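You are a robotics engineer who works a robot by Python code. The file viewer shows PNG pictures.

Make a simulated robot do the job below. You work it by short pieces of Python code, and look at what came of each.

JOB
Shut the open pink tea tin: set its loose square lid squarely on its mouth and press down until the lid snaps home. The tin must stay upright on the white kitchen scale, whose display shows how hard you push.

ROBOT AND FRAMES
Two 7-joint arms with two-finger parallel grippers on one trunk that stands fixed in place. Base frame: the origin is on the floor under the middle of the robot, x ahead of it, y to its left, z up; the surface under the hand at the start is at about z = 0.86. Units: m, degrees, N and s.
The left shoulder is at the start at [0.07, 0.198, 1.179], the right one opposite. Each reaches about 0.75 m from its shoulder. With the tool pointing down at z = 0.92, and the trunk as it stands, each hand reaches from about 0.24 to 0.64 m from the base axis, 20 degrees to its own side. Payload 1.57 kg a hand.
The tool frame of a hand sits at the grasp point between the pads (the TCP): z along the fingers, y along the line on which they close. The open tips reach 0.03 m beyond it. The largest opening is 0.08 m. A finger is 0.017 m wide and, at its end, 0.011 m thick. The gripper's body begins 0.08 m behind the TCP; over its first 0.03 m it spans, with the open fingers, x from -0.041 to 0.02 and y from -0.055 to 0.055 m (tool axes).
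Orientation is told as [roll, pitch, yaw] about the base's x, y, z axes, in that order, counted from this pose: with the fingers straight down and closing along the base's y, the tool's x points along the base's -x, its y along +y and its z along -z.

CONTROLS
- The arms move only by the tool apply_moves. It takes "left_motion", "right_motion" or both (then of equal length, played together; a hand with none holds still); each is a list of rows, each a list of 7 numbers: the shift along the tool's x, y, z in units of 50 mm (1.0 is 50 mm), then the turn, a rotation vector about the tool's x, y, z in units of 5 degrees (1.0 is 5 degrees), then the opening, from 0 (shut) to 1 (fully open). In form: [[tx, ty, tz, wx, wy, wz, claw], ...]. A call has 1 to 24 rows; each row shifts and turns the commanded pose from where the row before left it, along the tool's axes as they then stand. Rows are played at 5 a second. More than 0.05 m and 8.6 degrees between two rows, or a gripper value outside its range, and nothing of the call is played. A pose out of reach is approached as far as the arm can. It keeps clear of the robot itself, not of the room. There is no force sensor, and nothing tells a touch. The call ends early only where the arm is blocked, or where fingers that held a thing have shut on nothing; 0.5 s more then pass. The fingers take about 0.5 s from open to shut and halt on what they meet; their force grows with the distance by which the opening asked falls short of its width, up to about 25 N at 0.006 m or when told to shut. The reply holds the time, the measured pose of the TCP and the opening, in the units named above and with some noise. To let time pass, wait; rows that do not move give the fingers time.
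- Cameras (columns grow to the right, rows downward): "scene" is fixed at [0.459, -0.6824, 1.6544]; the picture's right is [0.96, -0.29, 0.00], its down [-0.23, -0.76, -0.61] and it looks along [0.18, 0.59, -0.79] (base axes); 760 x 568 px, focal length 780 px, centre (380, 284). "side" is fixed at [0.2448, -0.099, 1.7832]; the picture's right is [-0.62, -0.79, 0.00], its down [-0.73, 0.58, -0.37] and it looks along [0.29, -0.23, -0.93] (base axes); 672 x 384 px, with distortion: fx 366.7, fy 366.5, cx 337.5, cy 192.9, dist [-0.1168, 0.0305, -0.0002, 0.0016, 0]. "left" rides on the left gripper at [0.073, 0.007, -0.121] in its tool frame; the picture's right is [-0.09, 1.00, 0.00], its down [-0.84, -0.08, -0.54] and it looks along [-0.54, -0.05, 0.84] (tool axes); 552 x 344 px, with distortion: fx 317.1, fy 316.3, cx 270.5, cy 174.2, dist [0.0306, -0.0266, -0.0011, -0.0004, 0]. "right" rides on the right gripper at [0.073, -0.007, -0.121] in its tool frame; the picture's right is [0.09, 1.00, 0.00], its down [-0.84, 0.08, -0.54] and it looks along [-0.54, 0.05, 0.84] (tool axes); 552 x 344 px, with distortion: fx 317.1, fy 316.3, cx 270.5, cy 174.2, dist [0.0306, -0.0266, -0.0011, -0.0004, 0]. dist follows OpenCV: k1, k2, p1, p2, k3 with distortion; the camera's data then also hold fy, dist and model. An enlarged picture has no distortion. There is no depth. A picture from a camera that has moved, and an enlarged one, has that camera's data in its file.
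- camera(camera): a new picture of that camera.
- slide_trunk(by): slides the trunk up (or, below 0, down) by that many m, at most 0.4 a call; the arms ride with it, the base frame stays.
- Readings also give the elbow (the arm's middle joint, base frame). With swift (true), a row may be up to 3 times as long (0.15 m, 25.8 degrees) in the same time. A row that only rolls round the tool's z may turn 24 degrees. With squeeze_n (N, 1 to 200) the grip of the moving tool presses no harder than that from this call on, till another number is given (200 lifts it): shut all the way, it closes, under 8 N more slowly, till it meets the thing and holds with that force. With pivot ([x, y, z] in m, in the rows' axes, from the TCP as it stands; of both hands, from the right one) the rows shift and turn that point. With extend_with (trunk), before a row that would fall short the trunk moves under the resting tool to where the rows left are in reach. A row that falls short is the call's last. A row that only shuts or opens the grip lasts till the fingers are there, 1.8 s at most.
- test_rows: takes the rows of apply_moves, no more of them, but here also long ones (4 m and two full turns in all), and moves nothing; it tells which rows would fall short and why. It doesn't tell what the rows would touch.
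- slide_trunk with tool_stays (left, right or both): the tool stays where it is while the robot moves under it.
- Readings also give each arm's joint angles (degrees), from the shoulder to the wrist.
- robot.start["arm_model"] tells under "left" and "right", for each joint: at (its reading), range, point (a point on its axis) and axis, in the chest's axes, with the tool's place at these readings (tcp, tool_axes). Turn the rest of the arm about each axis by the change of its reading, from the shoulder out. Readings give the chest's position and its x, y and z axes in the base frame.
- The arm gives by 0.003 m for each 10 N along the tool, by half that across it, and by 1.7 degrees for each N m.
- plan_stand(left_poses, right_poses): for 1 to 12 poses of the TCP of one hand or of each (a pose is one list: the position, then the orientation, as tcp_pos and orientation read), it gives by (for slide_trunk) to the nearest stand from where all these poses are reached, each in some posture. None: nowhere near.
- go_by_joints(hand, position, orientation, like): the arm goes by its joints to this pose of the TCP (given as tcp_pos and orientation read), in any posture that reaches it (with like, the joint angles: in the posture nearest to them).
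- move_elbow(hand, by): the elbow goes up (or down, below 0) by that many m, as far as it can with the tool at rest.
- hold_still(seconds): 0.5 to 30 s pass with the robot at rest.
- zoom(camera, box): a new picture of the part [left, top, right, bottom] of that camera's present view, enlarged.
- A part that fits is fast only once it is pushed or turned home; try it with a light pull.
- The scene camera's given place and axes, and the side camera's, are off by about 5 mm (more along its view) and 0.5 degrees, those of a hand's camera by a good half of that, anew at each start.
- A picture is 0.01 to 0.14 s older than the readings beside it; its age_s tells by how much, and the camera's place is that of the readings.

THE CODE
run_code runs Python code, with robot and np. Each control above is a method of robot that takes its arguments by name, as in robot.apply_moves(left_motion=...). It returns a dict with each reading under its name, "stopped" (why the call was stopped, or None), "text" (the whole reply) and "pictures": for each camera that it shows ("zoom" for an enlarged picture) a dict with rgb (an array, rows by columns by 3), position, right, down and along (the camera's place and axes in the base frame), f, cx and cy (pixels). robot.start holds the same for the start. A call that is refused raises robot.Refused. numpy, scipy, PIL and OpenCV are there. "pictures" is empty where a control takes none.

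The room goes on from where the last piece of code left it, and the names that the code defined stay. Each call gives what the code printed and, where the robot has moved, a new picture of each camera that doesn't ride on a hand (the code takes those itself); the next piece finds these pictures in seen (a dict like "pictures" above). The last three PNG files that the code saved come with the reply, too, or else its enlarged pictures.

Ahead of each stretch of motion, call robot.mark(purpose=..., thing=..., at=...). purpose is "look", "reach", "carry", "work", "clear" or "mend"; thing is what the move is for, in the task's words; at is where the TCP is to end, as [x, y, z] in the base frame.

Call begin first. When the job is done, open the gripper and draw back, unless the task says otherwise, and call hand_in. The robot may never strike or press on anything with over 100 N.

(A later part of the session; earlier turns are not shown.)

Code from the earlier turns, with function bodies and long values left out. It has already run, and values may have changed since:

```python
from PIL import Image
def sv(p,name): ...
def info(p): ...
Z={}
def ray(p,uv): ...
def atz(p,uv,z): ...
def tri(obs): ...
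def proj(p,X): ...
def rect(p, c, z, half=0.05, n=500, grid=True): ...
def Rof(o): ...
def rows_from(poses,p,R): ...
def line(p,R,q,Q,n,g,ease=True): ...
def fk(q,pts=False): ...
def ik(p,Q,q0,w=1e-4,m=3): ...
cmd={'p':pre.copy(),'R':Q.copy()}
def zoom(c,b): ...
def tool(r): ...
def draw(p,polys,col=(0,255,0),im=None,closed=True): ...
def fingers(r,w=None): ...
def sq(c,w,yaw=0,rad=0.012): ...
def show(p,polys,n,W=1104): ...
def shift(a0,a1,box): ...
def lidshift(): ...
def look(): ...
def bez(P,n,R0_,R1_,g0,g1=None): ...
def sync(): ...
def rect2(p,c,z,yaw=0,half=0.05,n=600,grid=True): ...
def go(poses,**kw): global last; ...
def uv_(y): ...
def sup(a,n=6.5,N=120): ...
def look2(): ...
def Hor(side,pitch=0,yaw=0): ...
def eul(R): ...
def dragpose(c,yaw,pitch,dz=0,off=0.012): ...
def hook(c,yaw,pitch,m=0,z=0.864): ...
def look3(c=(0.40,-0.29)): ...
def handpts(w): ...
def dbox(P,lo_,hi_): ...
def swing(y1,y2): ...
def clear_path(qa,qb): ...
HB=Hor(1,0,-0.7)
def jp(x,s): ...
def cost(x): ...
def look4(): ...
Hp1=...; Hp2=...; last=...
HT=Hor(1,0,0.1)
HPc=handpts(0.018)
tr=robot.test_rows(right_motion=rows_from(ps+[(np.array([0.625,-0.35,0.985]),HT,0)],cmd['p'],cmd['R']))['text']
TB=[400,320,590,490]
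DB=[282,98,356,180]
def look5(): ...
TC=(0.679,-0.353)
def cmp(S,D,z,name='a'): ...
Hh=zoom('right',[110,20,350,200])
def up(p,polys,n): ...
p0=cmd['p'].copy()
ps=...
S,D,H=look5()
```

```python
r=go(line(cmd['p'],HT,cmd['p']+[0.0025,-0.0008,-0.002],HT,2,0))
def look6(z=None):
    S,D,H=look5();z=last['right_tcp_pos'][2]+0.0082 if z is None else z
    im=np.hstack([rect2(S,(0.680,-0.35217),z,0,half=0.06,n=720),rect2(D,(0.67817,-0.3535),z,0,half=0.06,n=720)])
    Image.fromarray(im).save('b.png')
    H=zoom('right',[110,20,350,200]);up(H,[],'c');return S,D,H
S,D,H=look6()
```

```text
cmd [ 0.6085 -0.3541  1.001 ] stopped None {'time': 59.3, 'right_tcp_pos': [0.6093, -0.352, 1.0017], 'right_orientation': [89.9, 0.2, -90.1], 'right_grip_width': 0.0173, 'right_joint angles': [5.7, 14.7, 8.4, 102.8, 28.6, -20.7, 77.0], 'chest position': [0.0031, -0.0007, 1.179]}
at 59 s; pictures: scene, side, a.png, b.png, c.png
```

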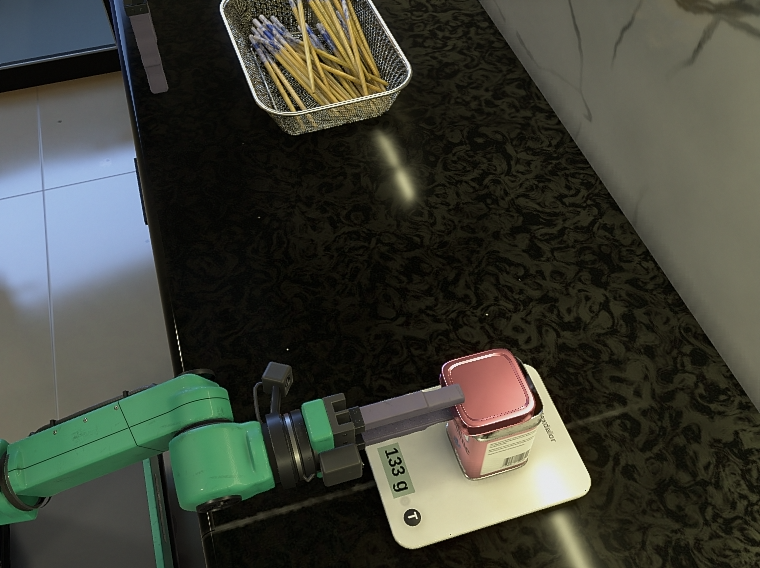

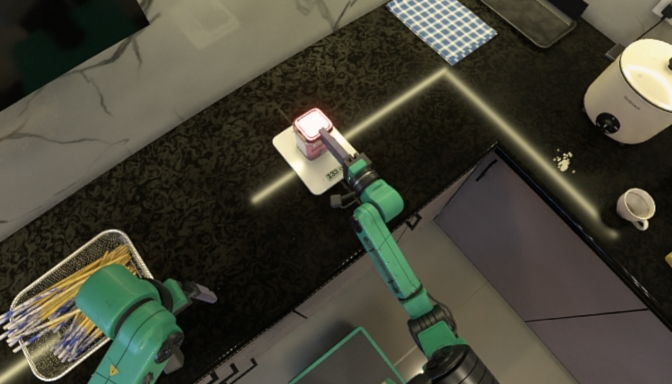

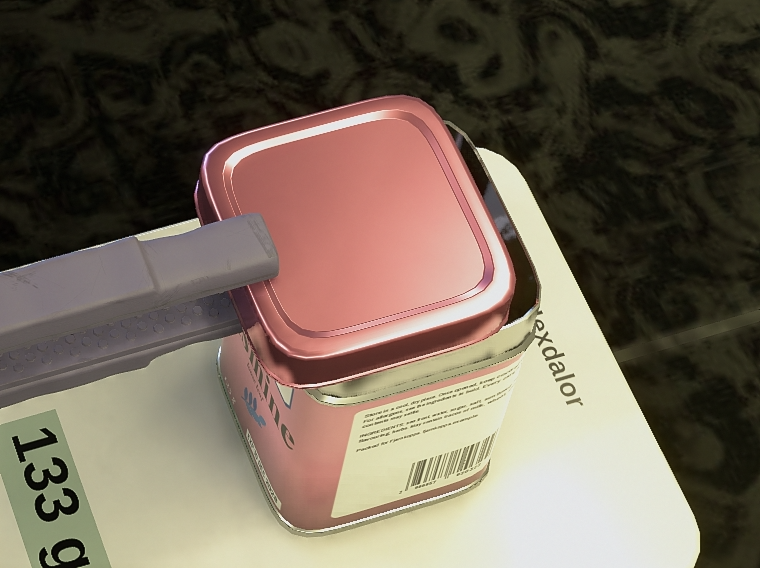

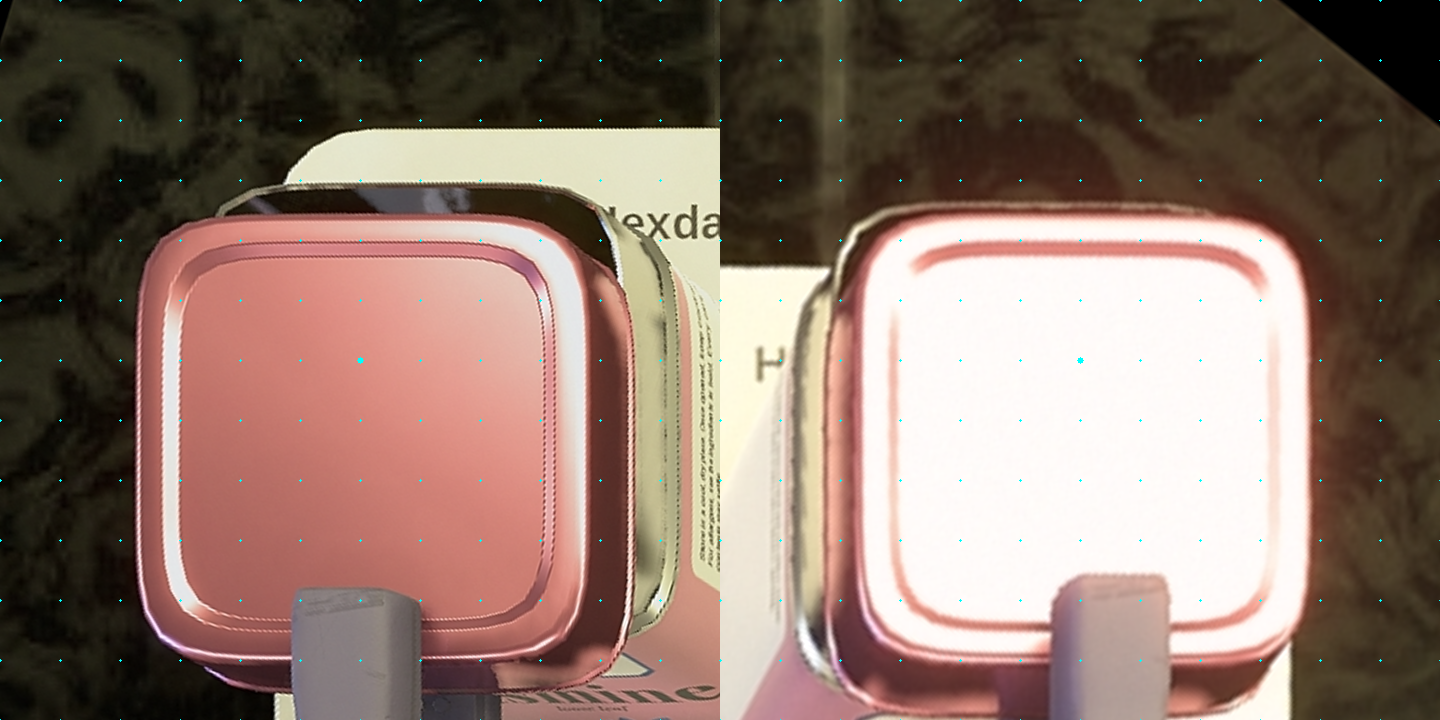

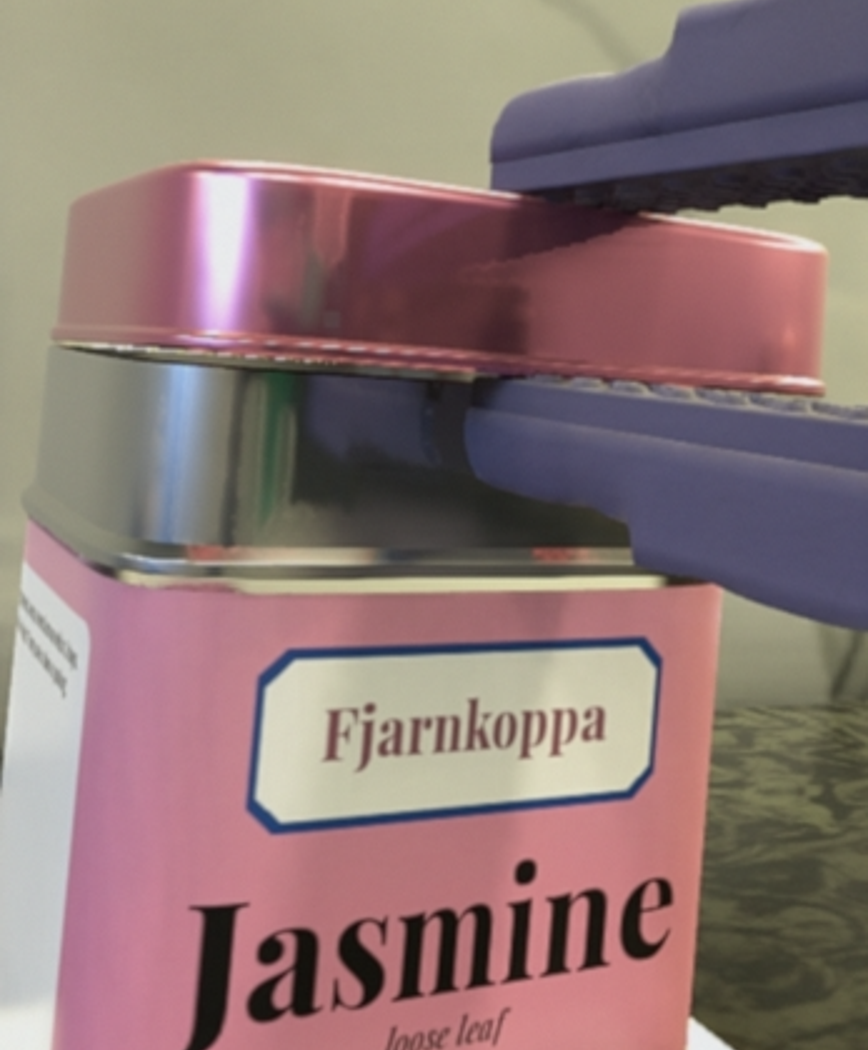

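```python
r=go([(cmd['p'],HT,0.32),(cmd['p'],HT,0.32)])
S,D,H=look6(1.009)
```

```text
cmd [ 0.6085 -0.3541  1.001 ] stopped None {'time': 60.2, 'right_tcp_pos': [0.6095, -0.3522, 1.0017], 'right_orientation': [89.8, 0.2, -90.1], 'right_grip_width': 0.0252, 'right_joint angles': [5.8, 14.7, 8.4, 102.8, 28.6, -20.7, 77.0], 'chest position': [0.003, -0.0007, 1.179]}
at 60 s; pictures: scene, side, a.png, b.png, c.png
```

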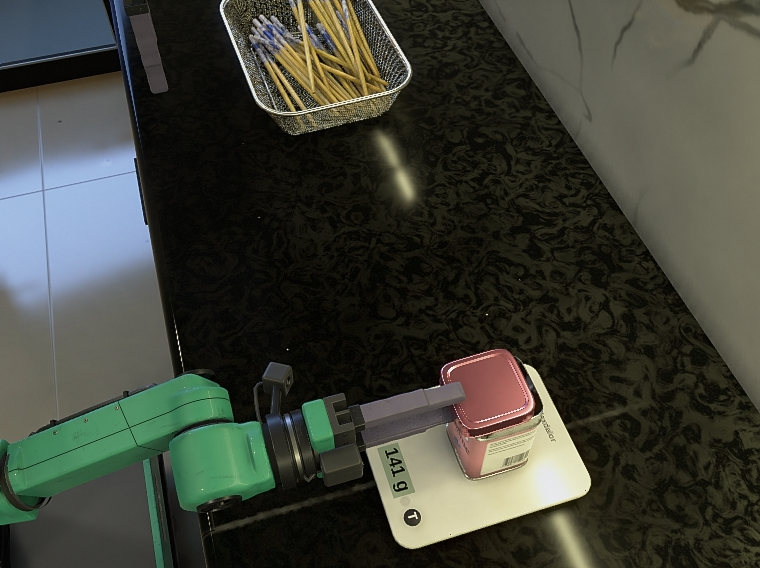

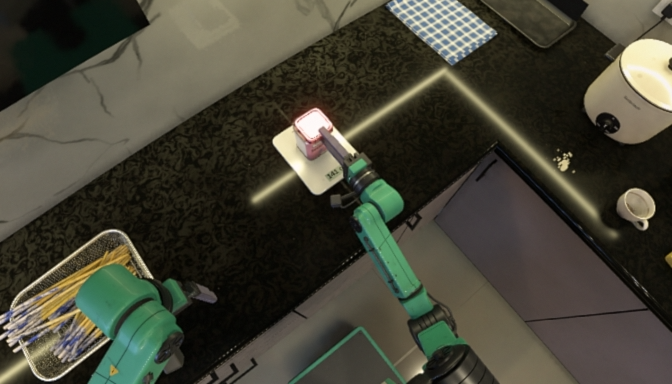

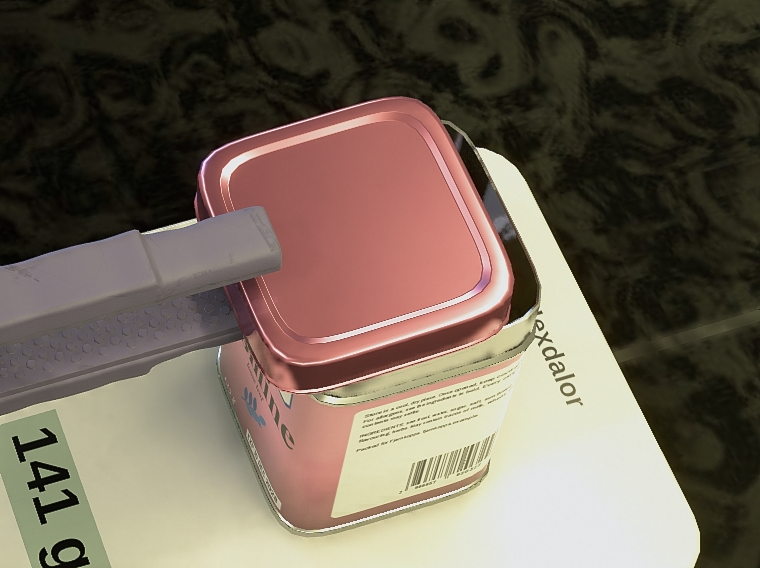

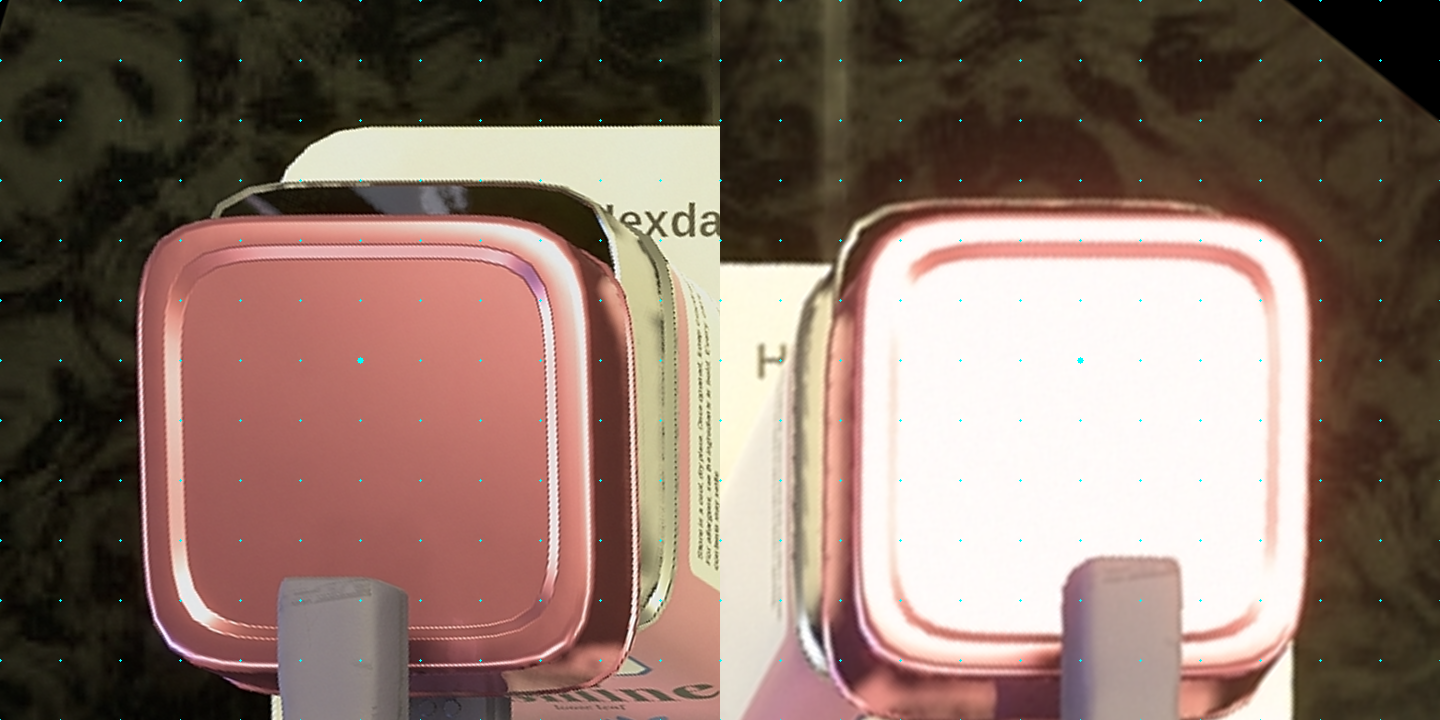

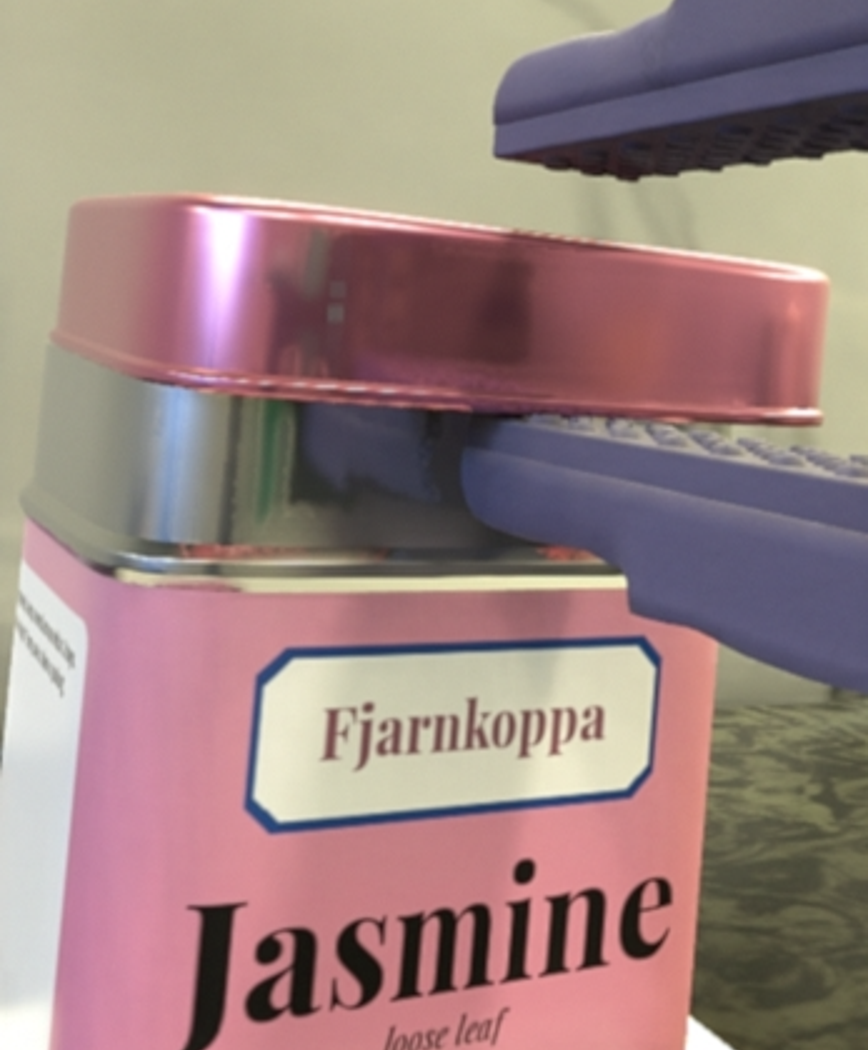

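```python
tip0=cmd['p']+HT@np.array([0,-0.0128,0.03])
def ramp(th,w,dx,dz):
    R=Hor(1,th,0.1);return tip0+[dx,0,dz]-R@np.array([0,-w/2,0.03]),R,w/0.08
ps=[];n=12
for i in range(1,n+1):
    s=i/n;e=0.5*s+0.5*s*s*(3-2*s);th=36*e
    ps.append(ramp(th,0.0256+0.040*s,-0.001*min(1,3*s),-0.013*np.sin(np.radians(th))))
tr=robot.test_rows(right_motion=rows_from(ps+[ramp(60,0.08,0,-0.01)],cmd['p'],cmd['R']))['text'];print(tr)
if 'short' not in tr:
    robot.mark(purpose='carry',thing='loose square lid',at=ps[-1][0].tolist())
    r=go(ps)
    S,D,H=look6(1.009)
    H=zoom('right',[60,20,340,195]);up(H,[],'c')
```

```text
every row is in reach
cmd [ 0.6325 -0.3541  1.0247] stopped None {'time': 63.1, 'right_tcp_pos': [0.634, -0.3533, 1.0251], 'right_orientation': [54.0, 0.1, -90.3], 'right_grip_width': 0.0657, 'right_joint angles': [31.9, 22.2, 0.4, 95.5, 21.5, -72.9, 91.9], 'chest position': [0.0035, -0.0008, 1.1788]}
at 63 s; pictures: scene, side, a.png, b.png, c.png
```

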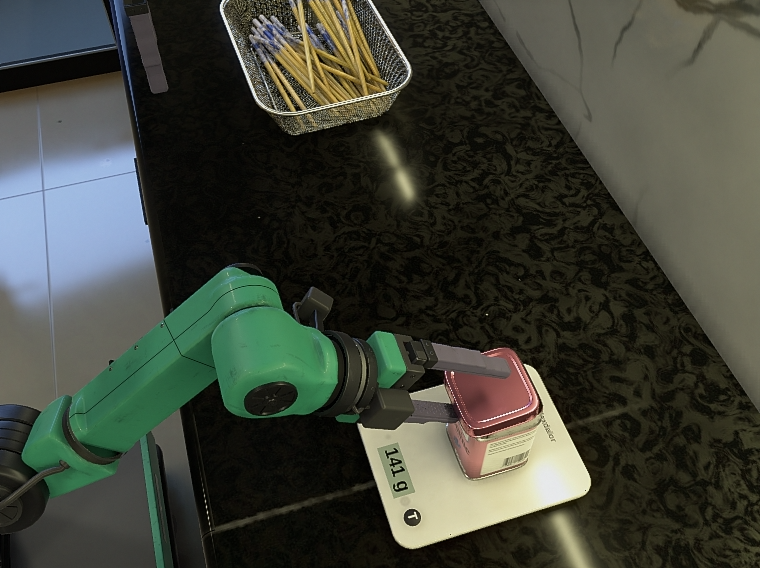

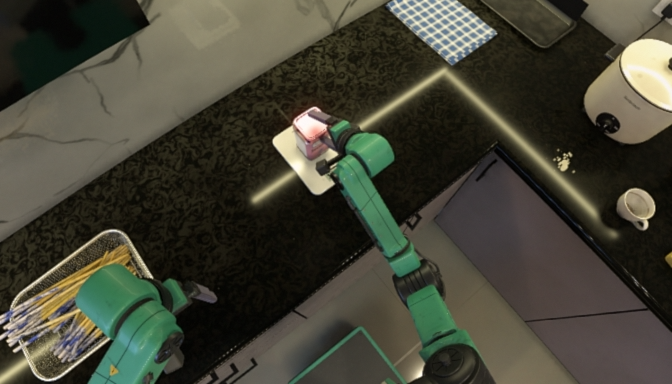

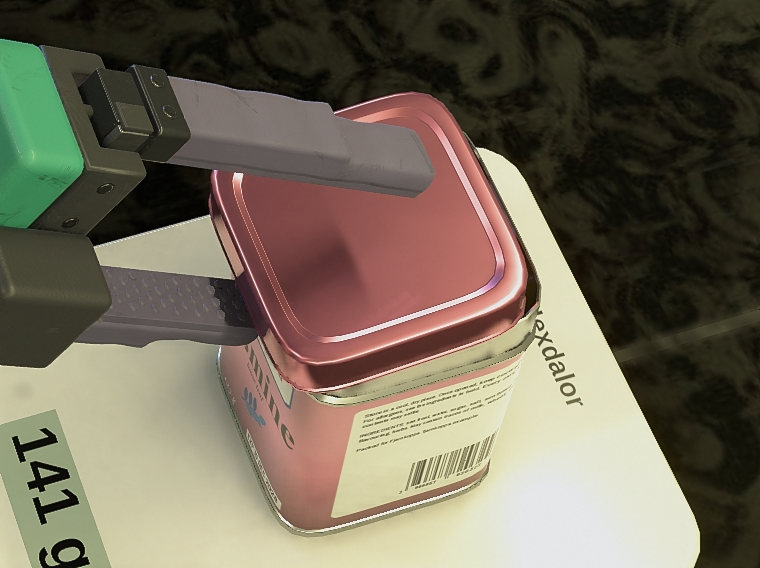

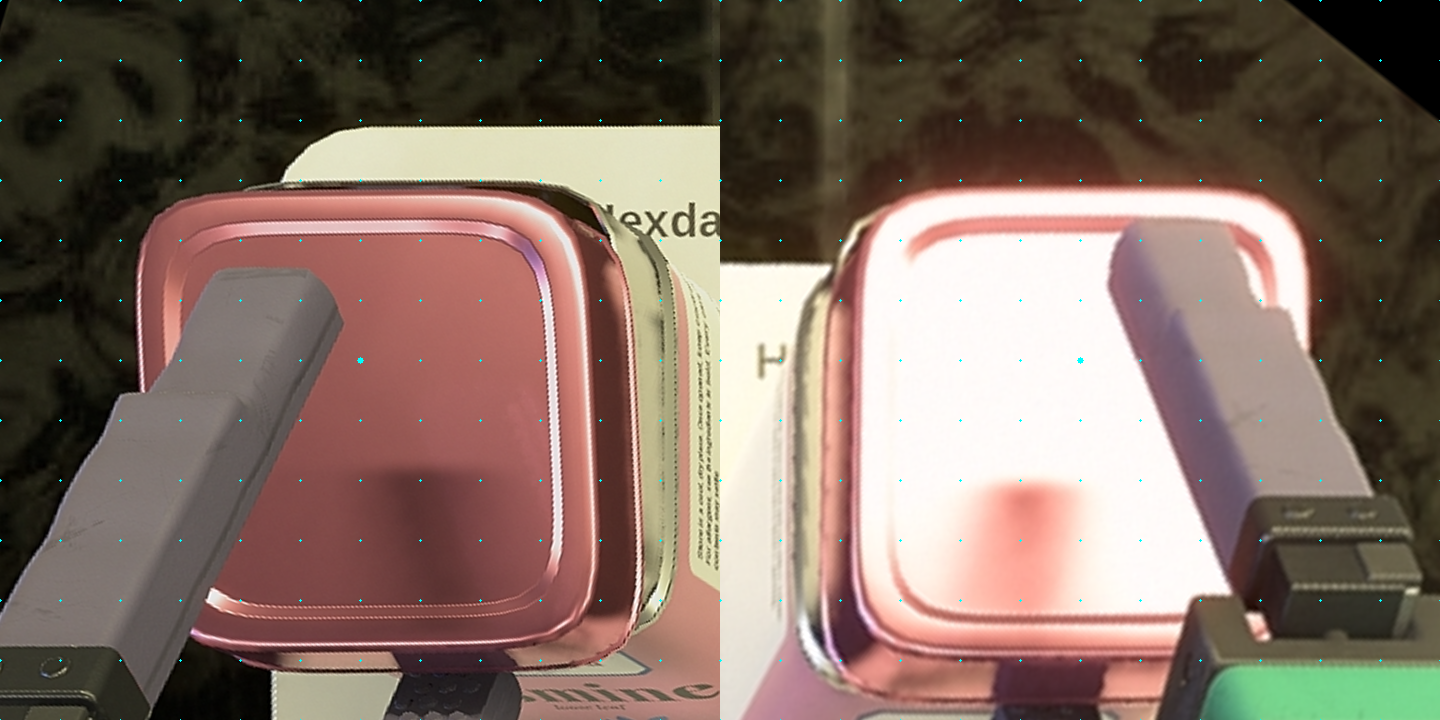

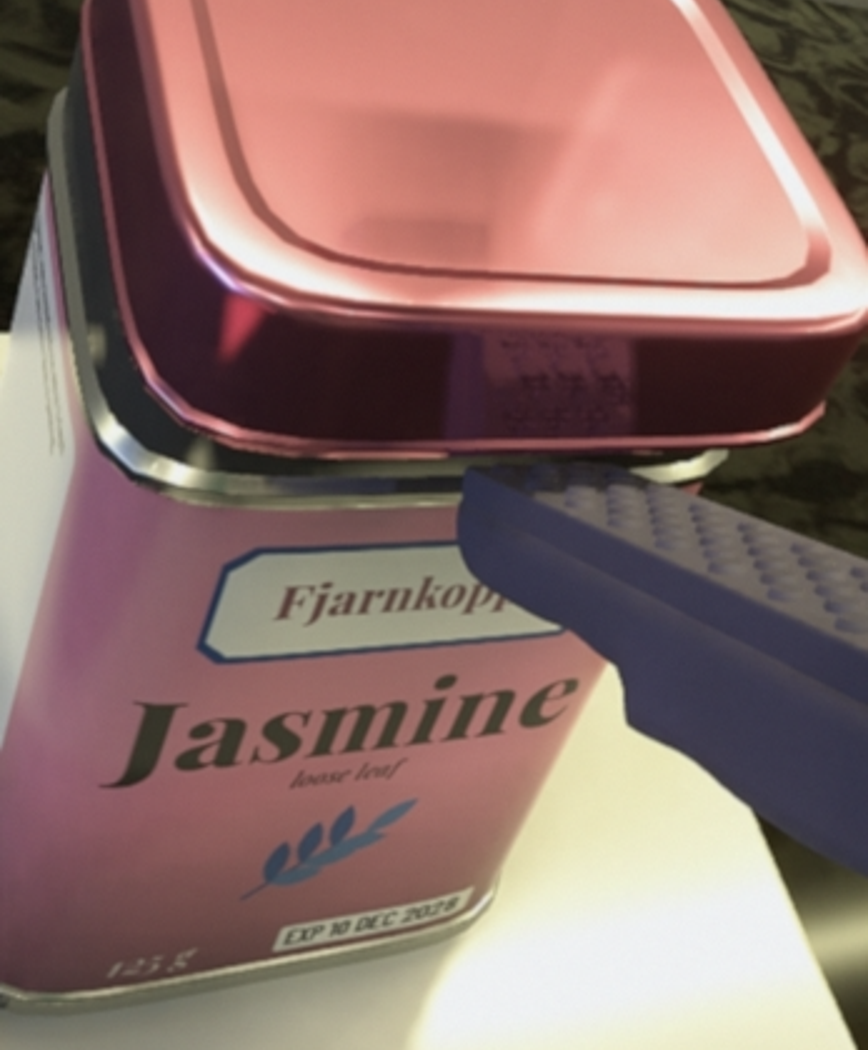

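```python
ps=[];n=8
for i in range(1,n+1):
    s=i/n;e=0.5*s+0.5*s*s*(3-2*s)
    ps.append(ramp(36+21*e,0.0656+0.0144*min(1,i/4),-0.001+0.0015*e,-0.0076-0.001*e))
tr=robot.test_rows(right_motion=rows_from(ps,cmd['p'],cmd['R']))['text'];print(tr)
if 'short' not in tr:
    robot.mark(purpose='carry',thing='loose square lid',at=ps[-1][0].tolist())
    r=go(ps)
    S,D,H=look6(1.009)
    H=zoom('right',[60,20,340,195]);up(H,[],'c')
```

```text
every row is in reach
cmd [ 0.6562 -0.354   1.0265] stopped None {'time': 64.9, 'right_tcp_pos': [0.6566, -0.3538, 1.0277], 'right_orientation': [32.9, -0.2, -90.1], 'right_grip_width': 0.0799, 'right_joint angles': [57.7, 22.2, -11.3, 66.3, 24.5, -88.5, 90.8], 'chest position': [0.0036, -0.0009, 1.1791]}
at 65 s; pictures: scene, side, a.png, b.png, c.png
```

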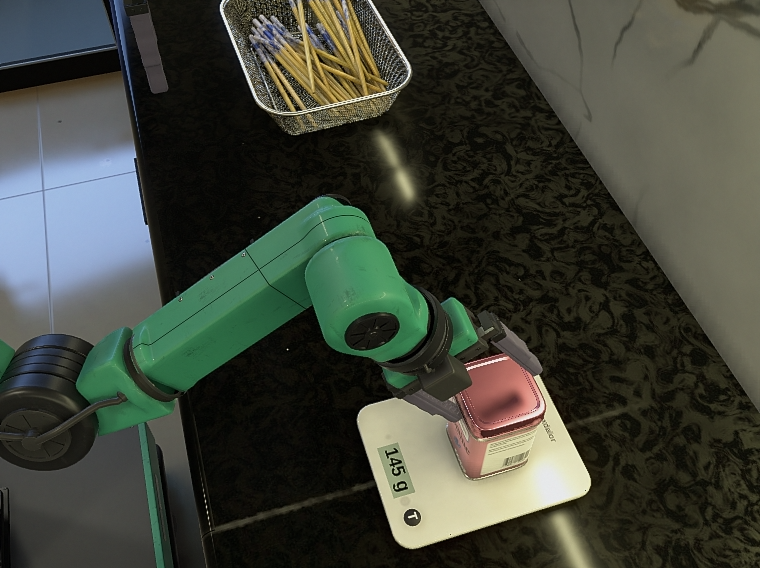

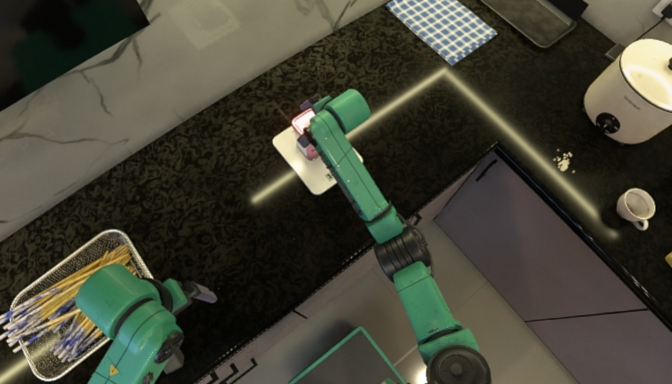

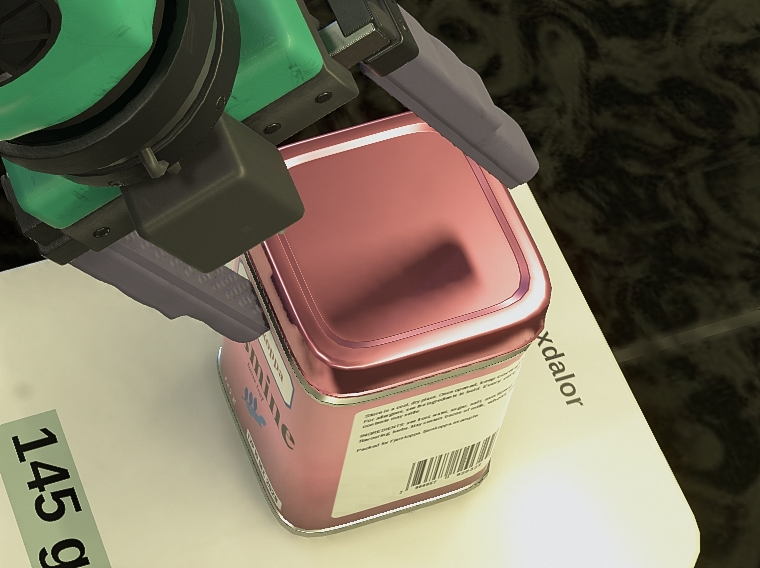

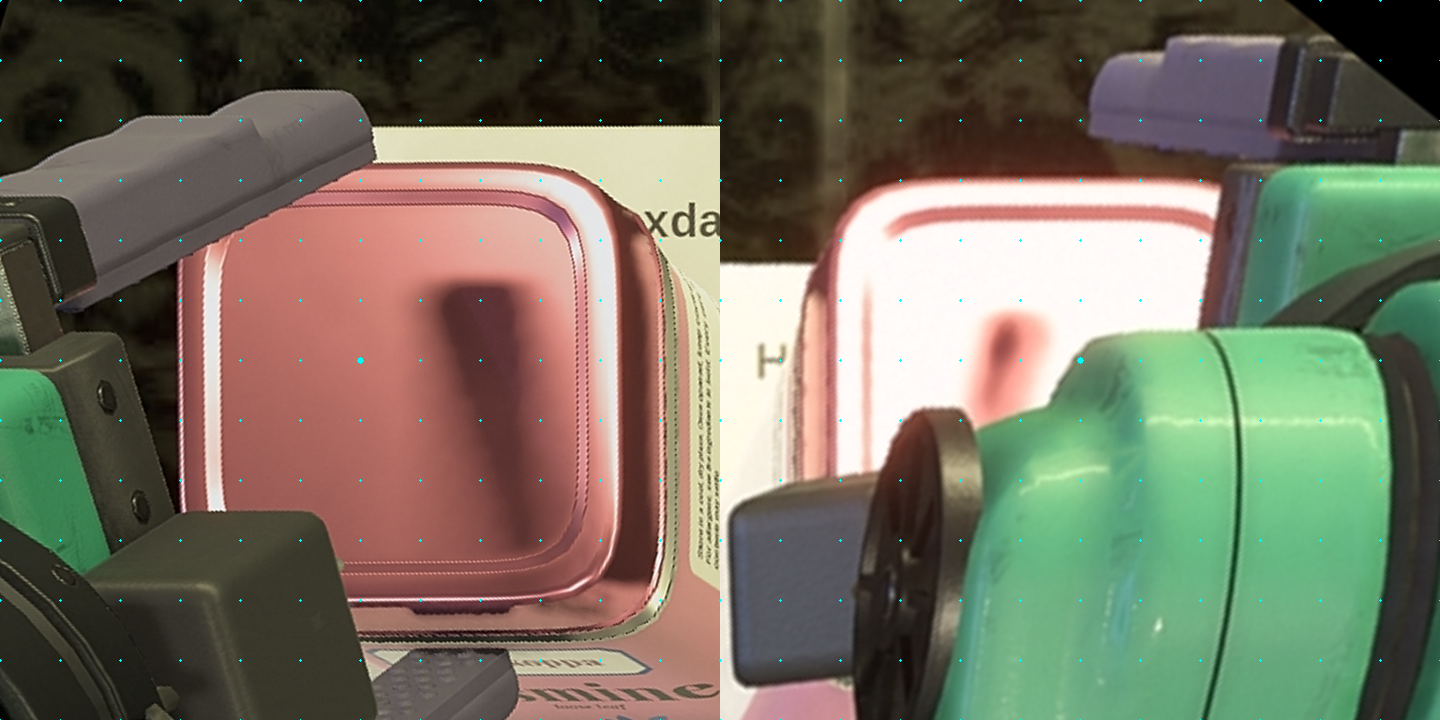

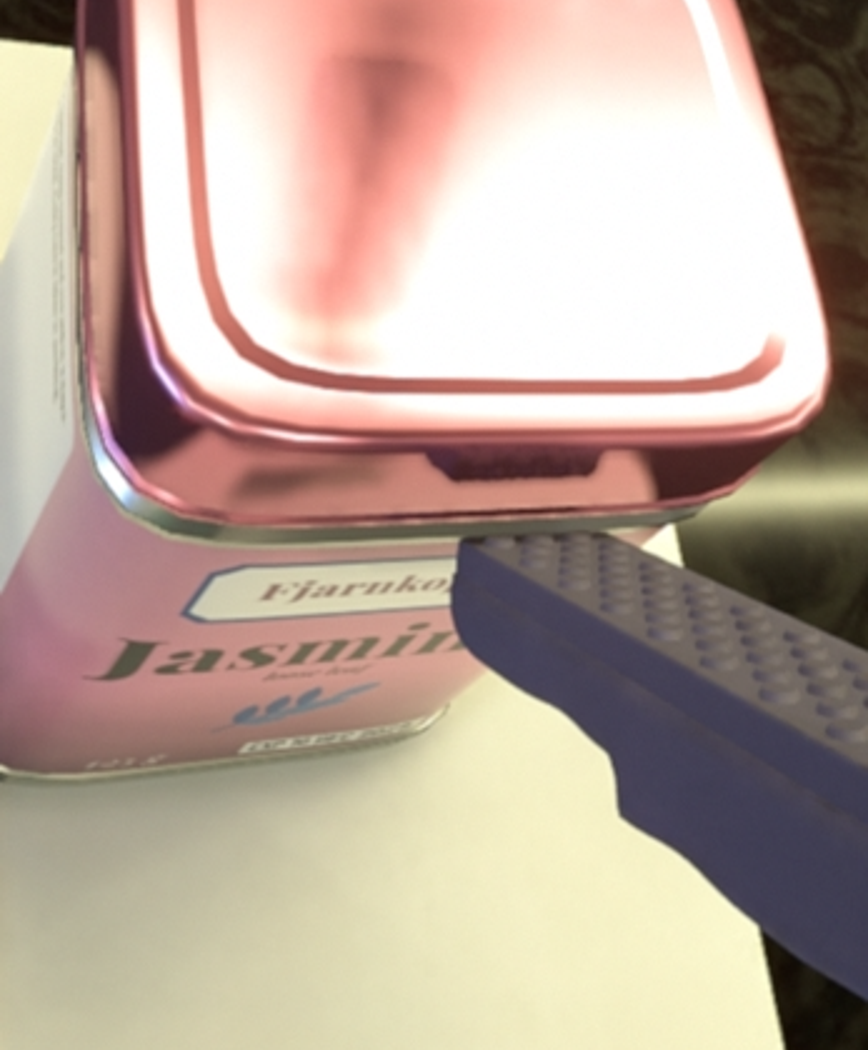

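```python
p0=cmd['p'].copy();Rp=cmd['R'].copy();Rq=Hor(1,55,0.1)
hov=np.array([0.6702,-0.3537,1.031])
ps=[(p0+[-0.004,0,0.002],Rp,1),(p0+[-0.008,0,0.013],Rp,1),(p0+[-0.008,0,0.028],Rp,1),(p0+[-0.003,0,0.037],Rq,1),(p0+[0.004,0,0.037],Rq,0.5),(p0+[0.010,0,0.035],Rq,0),(hov+[-0.001,0,0.026],Rq,0),(hov+[0,0,0.018],Rq,0),(hov+[0,0,0.009],Rq,0),(hov+[0,0,0.003],Rq,0),(hov,Rq,0)]
tr=robot.test_rows(right_motion=rows_from(ps+[(hov+[0,0,-0.025],Rq,0)],cmd['p'],cmd['R']))['text'];print(tr)
def look7():
    S=zoom('scene',[370,335,570,505]);sv(S,'a.png')
    C=zoom('scene',[462,385,556,455]);sv(C,'b.png')
    H=zoom('right',[120,0,420,220]);Image.fromarray(np.rot90(H['rgb'],1)).resize((694,1104),Image.BICUBIC).save('c.png')
    return S,C,H
if 'short' not in tr:
    robot.mark(purpose='reach',thing='lid on the tin',at=[0.670,-0.354,1.026])
    r=go(ps,squeeze_n=200)
    S,C0_,H=look7()
```

```text
every row is in reach
cmd [ 0.6702 -0.3537  1.031 ] stopped None {'time': 67.6, 'right_tcp_pos': [0.6713, -0.3519, 1.0325], 'right_orientation': [35.1, -0.2, -90.1], 'right_grip_width': 0.0002, 'right_joint angles': [59.9, 21.2, -12.0, 62.3, 23.9, -84.7, 90.2], 'chest position': [0.0034, -0.001, 1.1791]}
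at 68 s; pictures: scene, side, a.png, b.png, c.png
```

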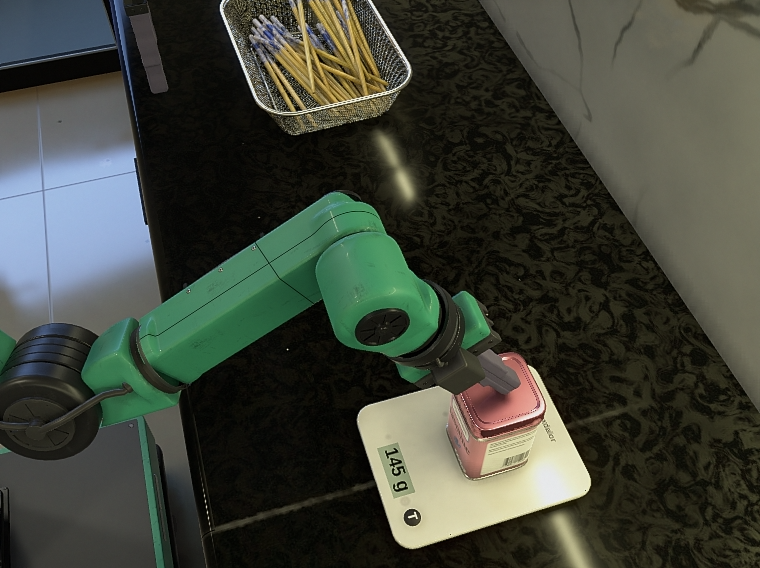

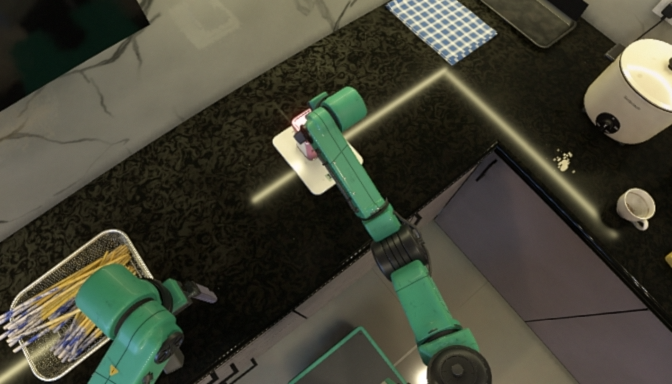

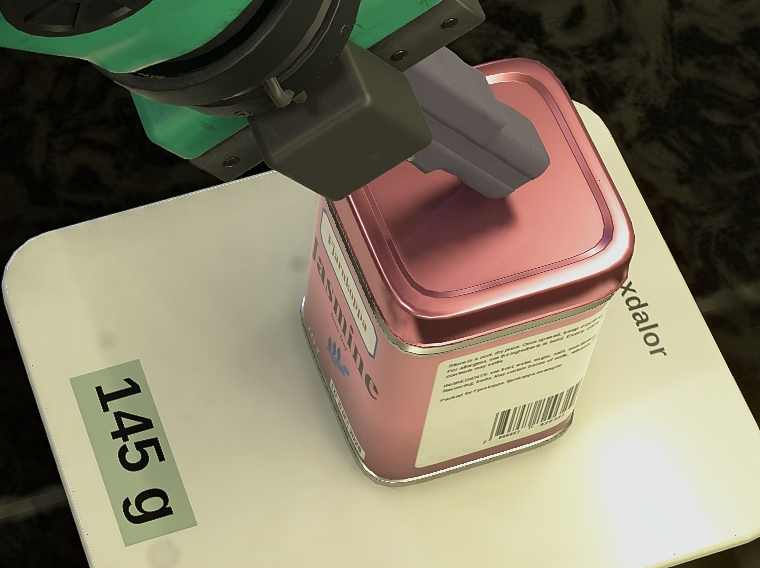

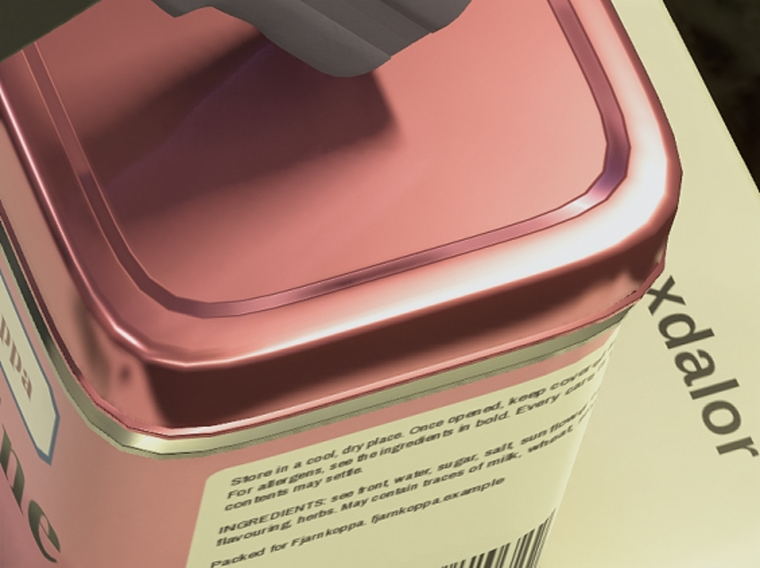

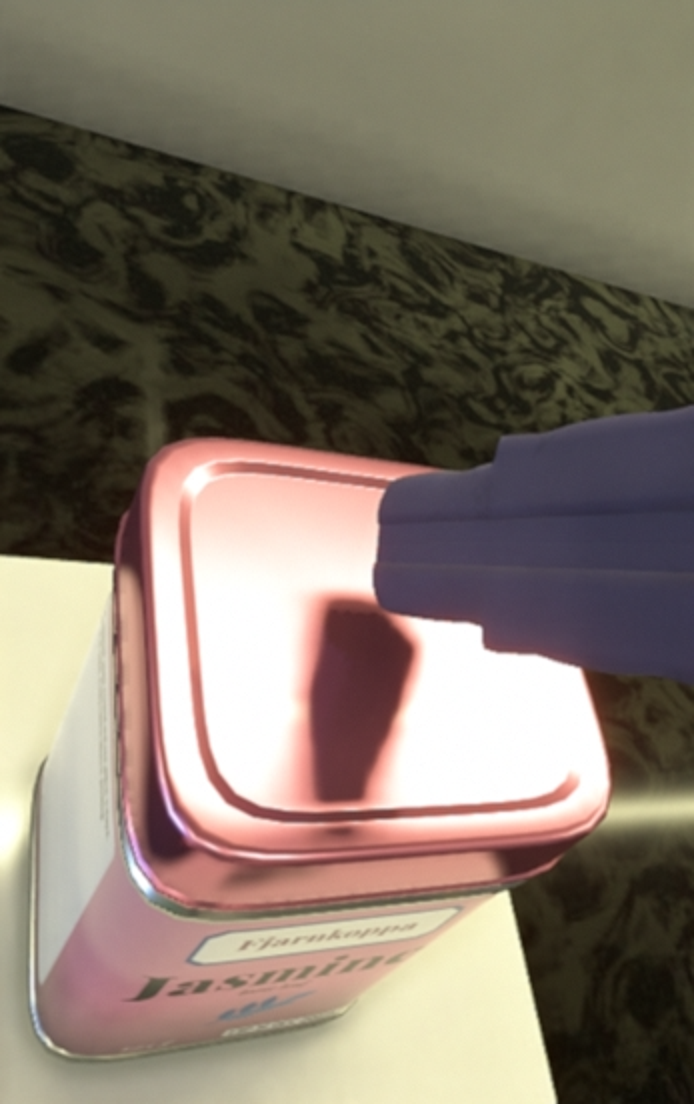

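```python
def meas(z,name='a'):
    S=zoom('scene',[435,340,560,450]);D=zoom('side',[285,100,340,155])
    Image.fromarray(np.hstack([rect2(S,(0.680,-0.35217),z,0,half=0.05,n=800),rect2(D,(0.67817,-0.3535),z,0,half=0.05,n=800)])).save(name+'.png')
    return S,D
M0=meas(0.997)
```

```text
at 68 s; pictures: a.png
```

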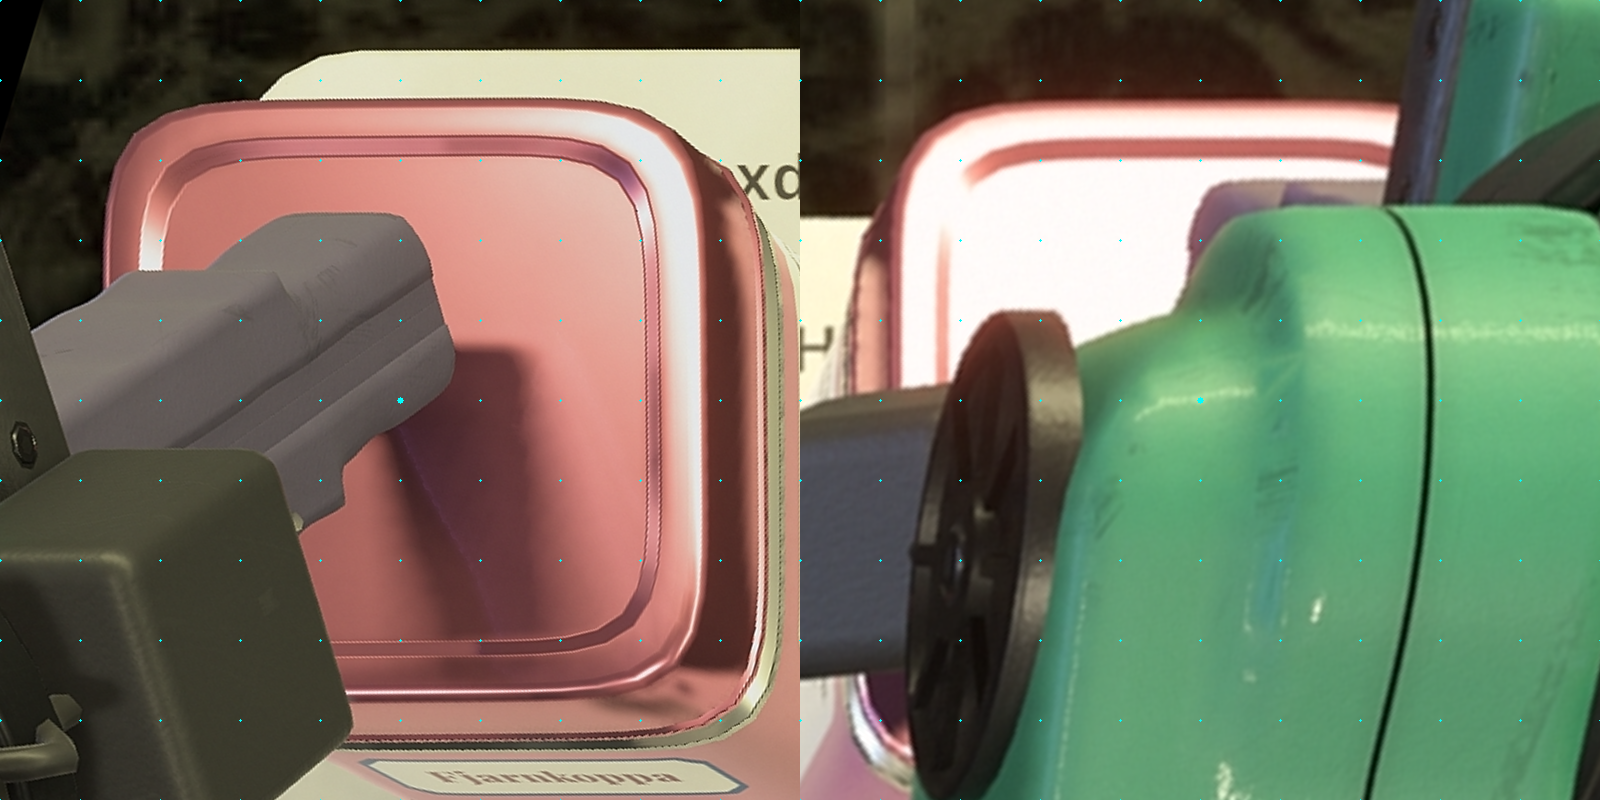

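```python
p0=cmd['p'].copy()
robot.mark(purpose='work',thing='lid on the tin',at=[0.669,-0.354,1.022])
r=go([(p0+[-0.0015*min(1,k/5),0,-k/1000],Rq,0) for k in (2.5,5,7,8.5,10,11)])
S,C1_,H=look7();M1=meas(0.997,'c')
```

```text
cmd [ 0.6687 -0.3537  1.02  ] stopped None {'time': 68.9, 'right_tcp_pos': [0.6699, -0.3518, 1.0245], 'right_orientation': [35.6, -0.3, -90.2], 'right_grip_width': 0.0002, 'right_joint angles': [58.1, 21.3, -11.4, 63.5, 23.7, -83.9, 90.2], 'chest position': [0.0027, 0.0006, 1.1799]}
at 69 s; pictures: scene, side, a.png, b.png, c.png
```

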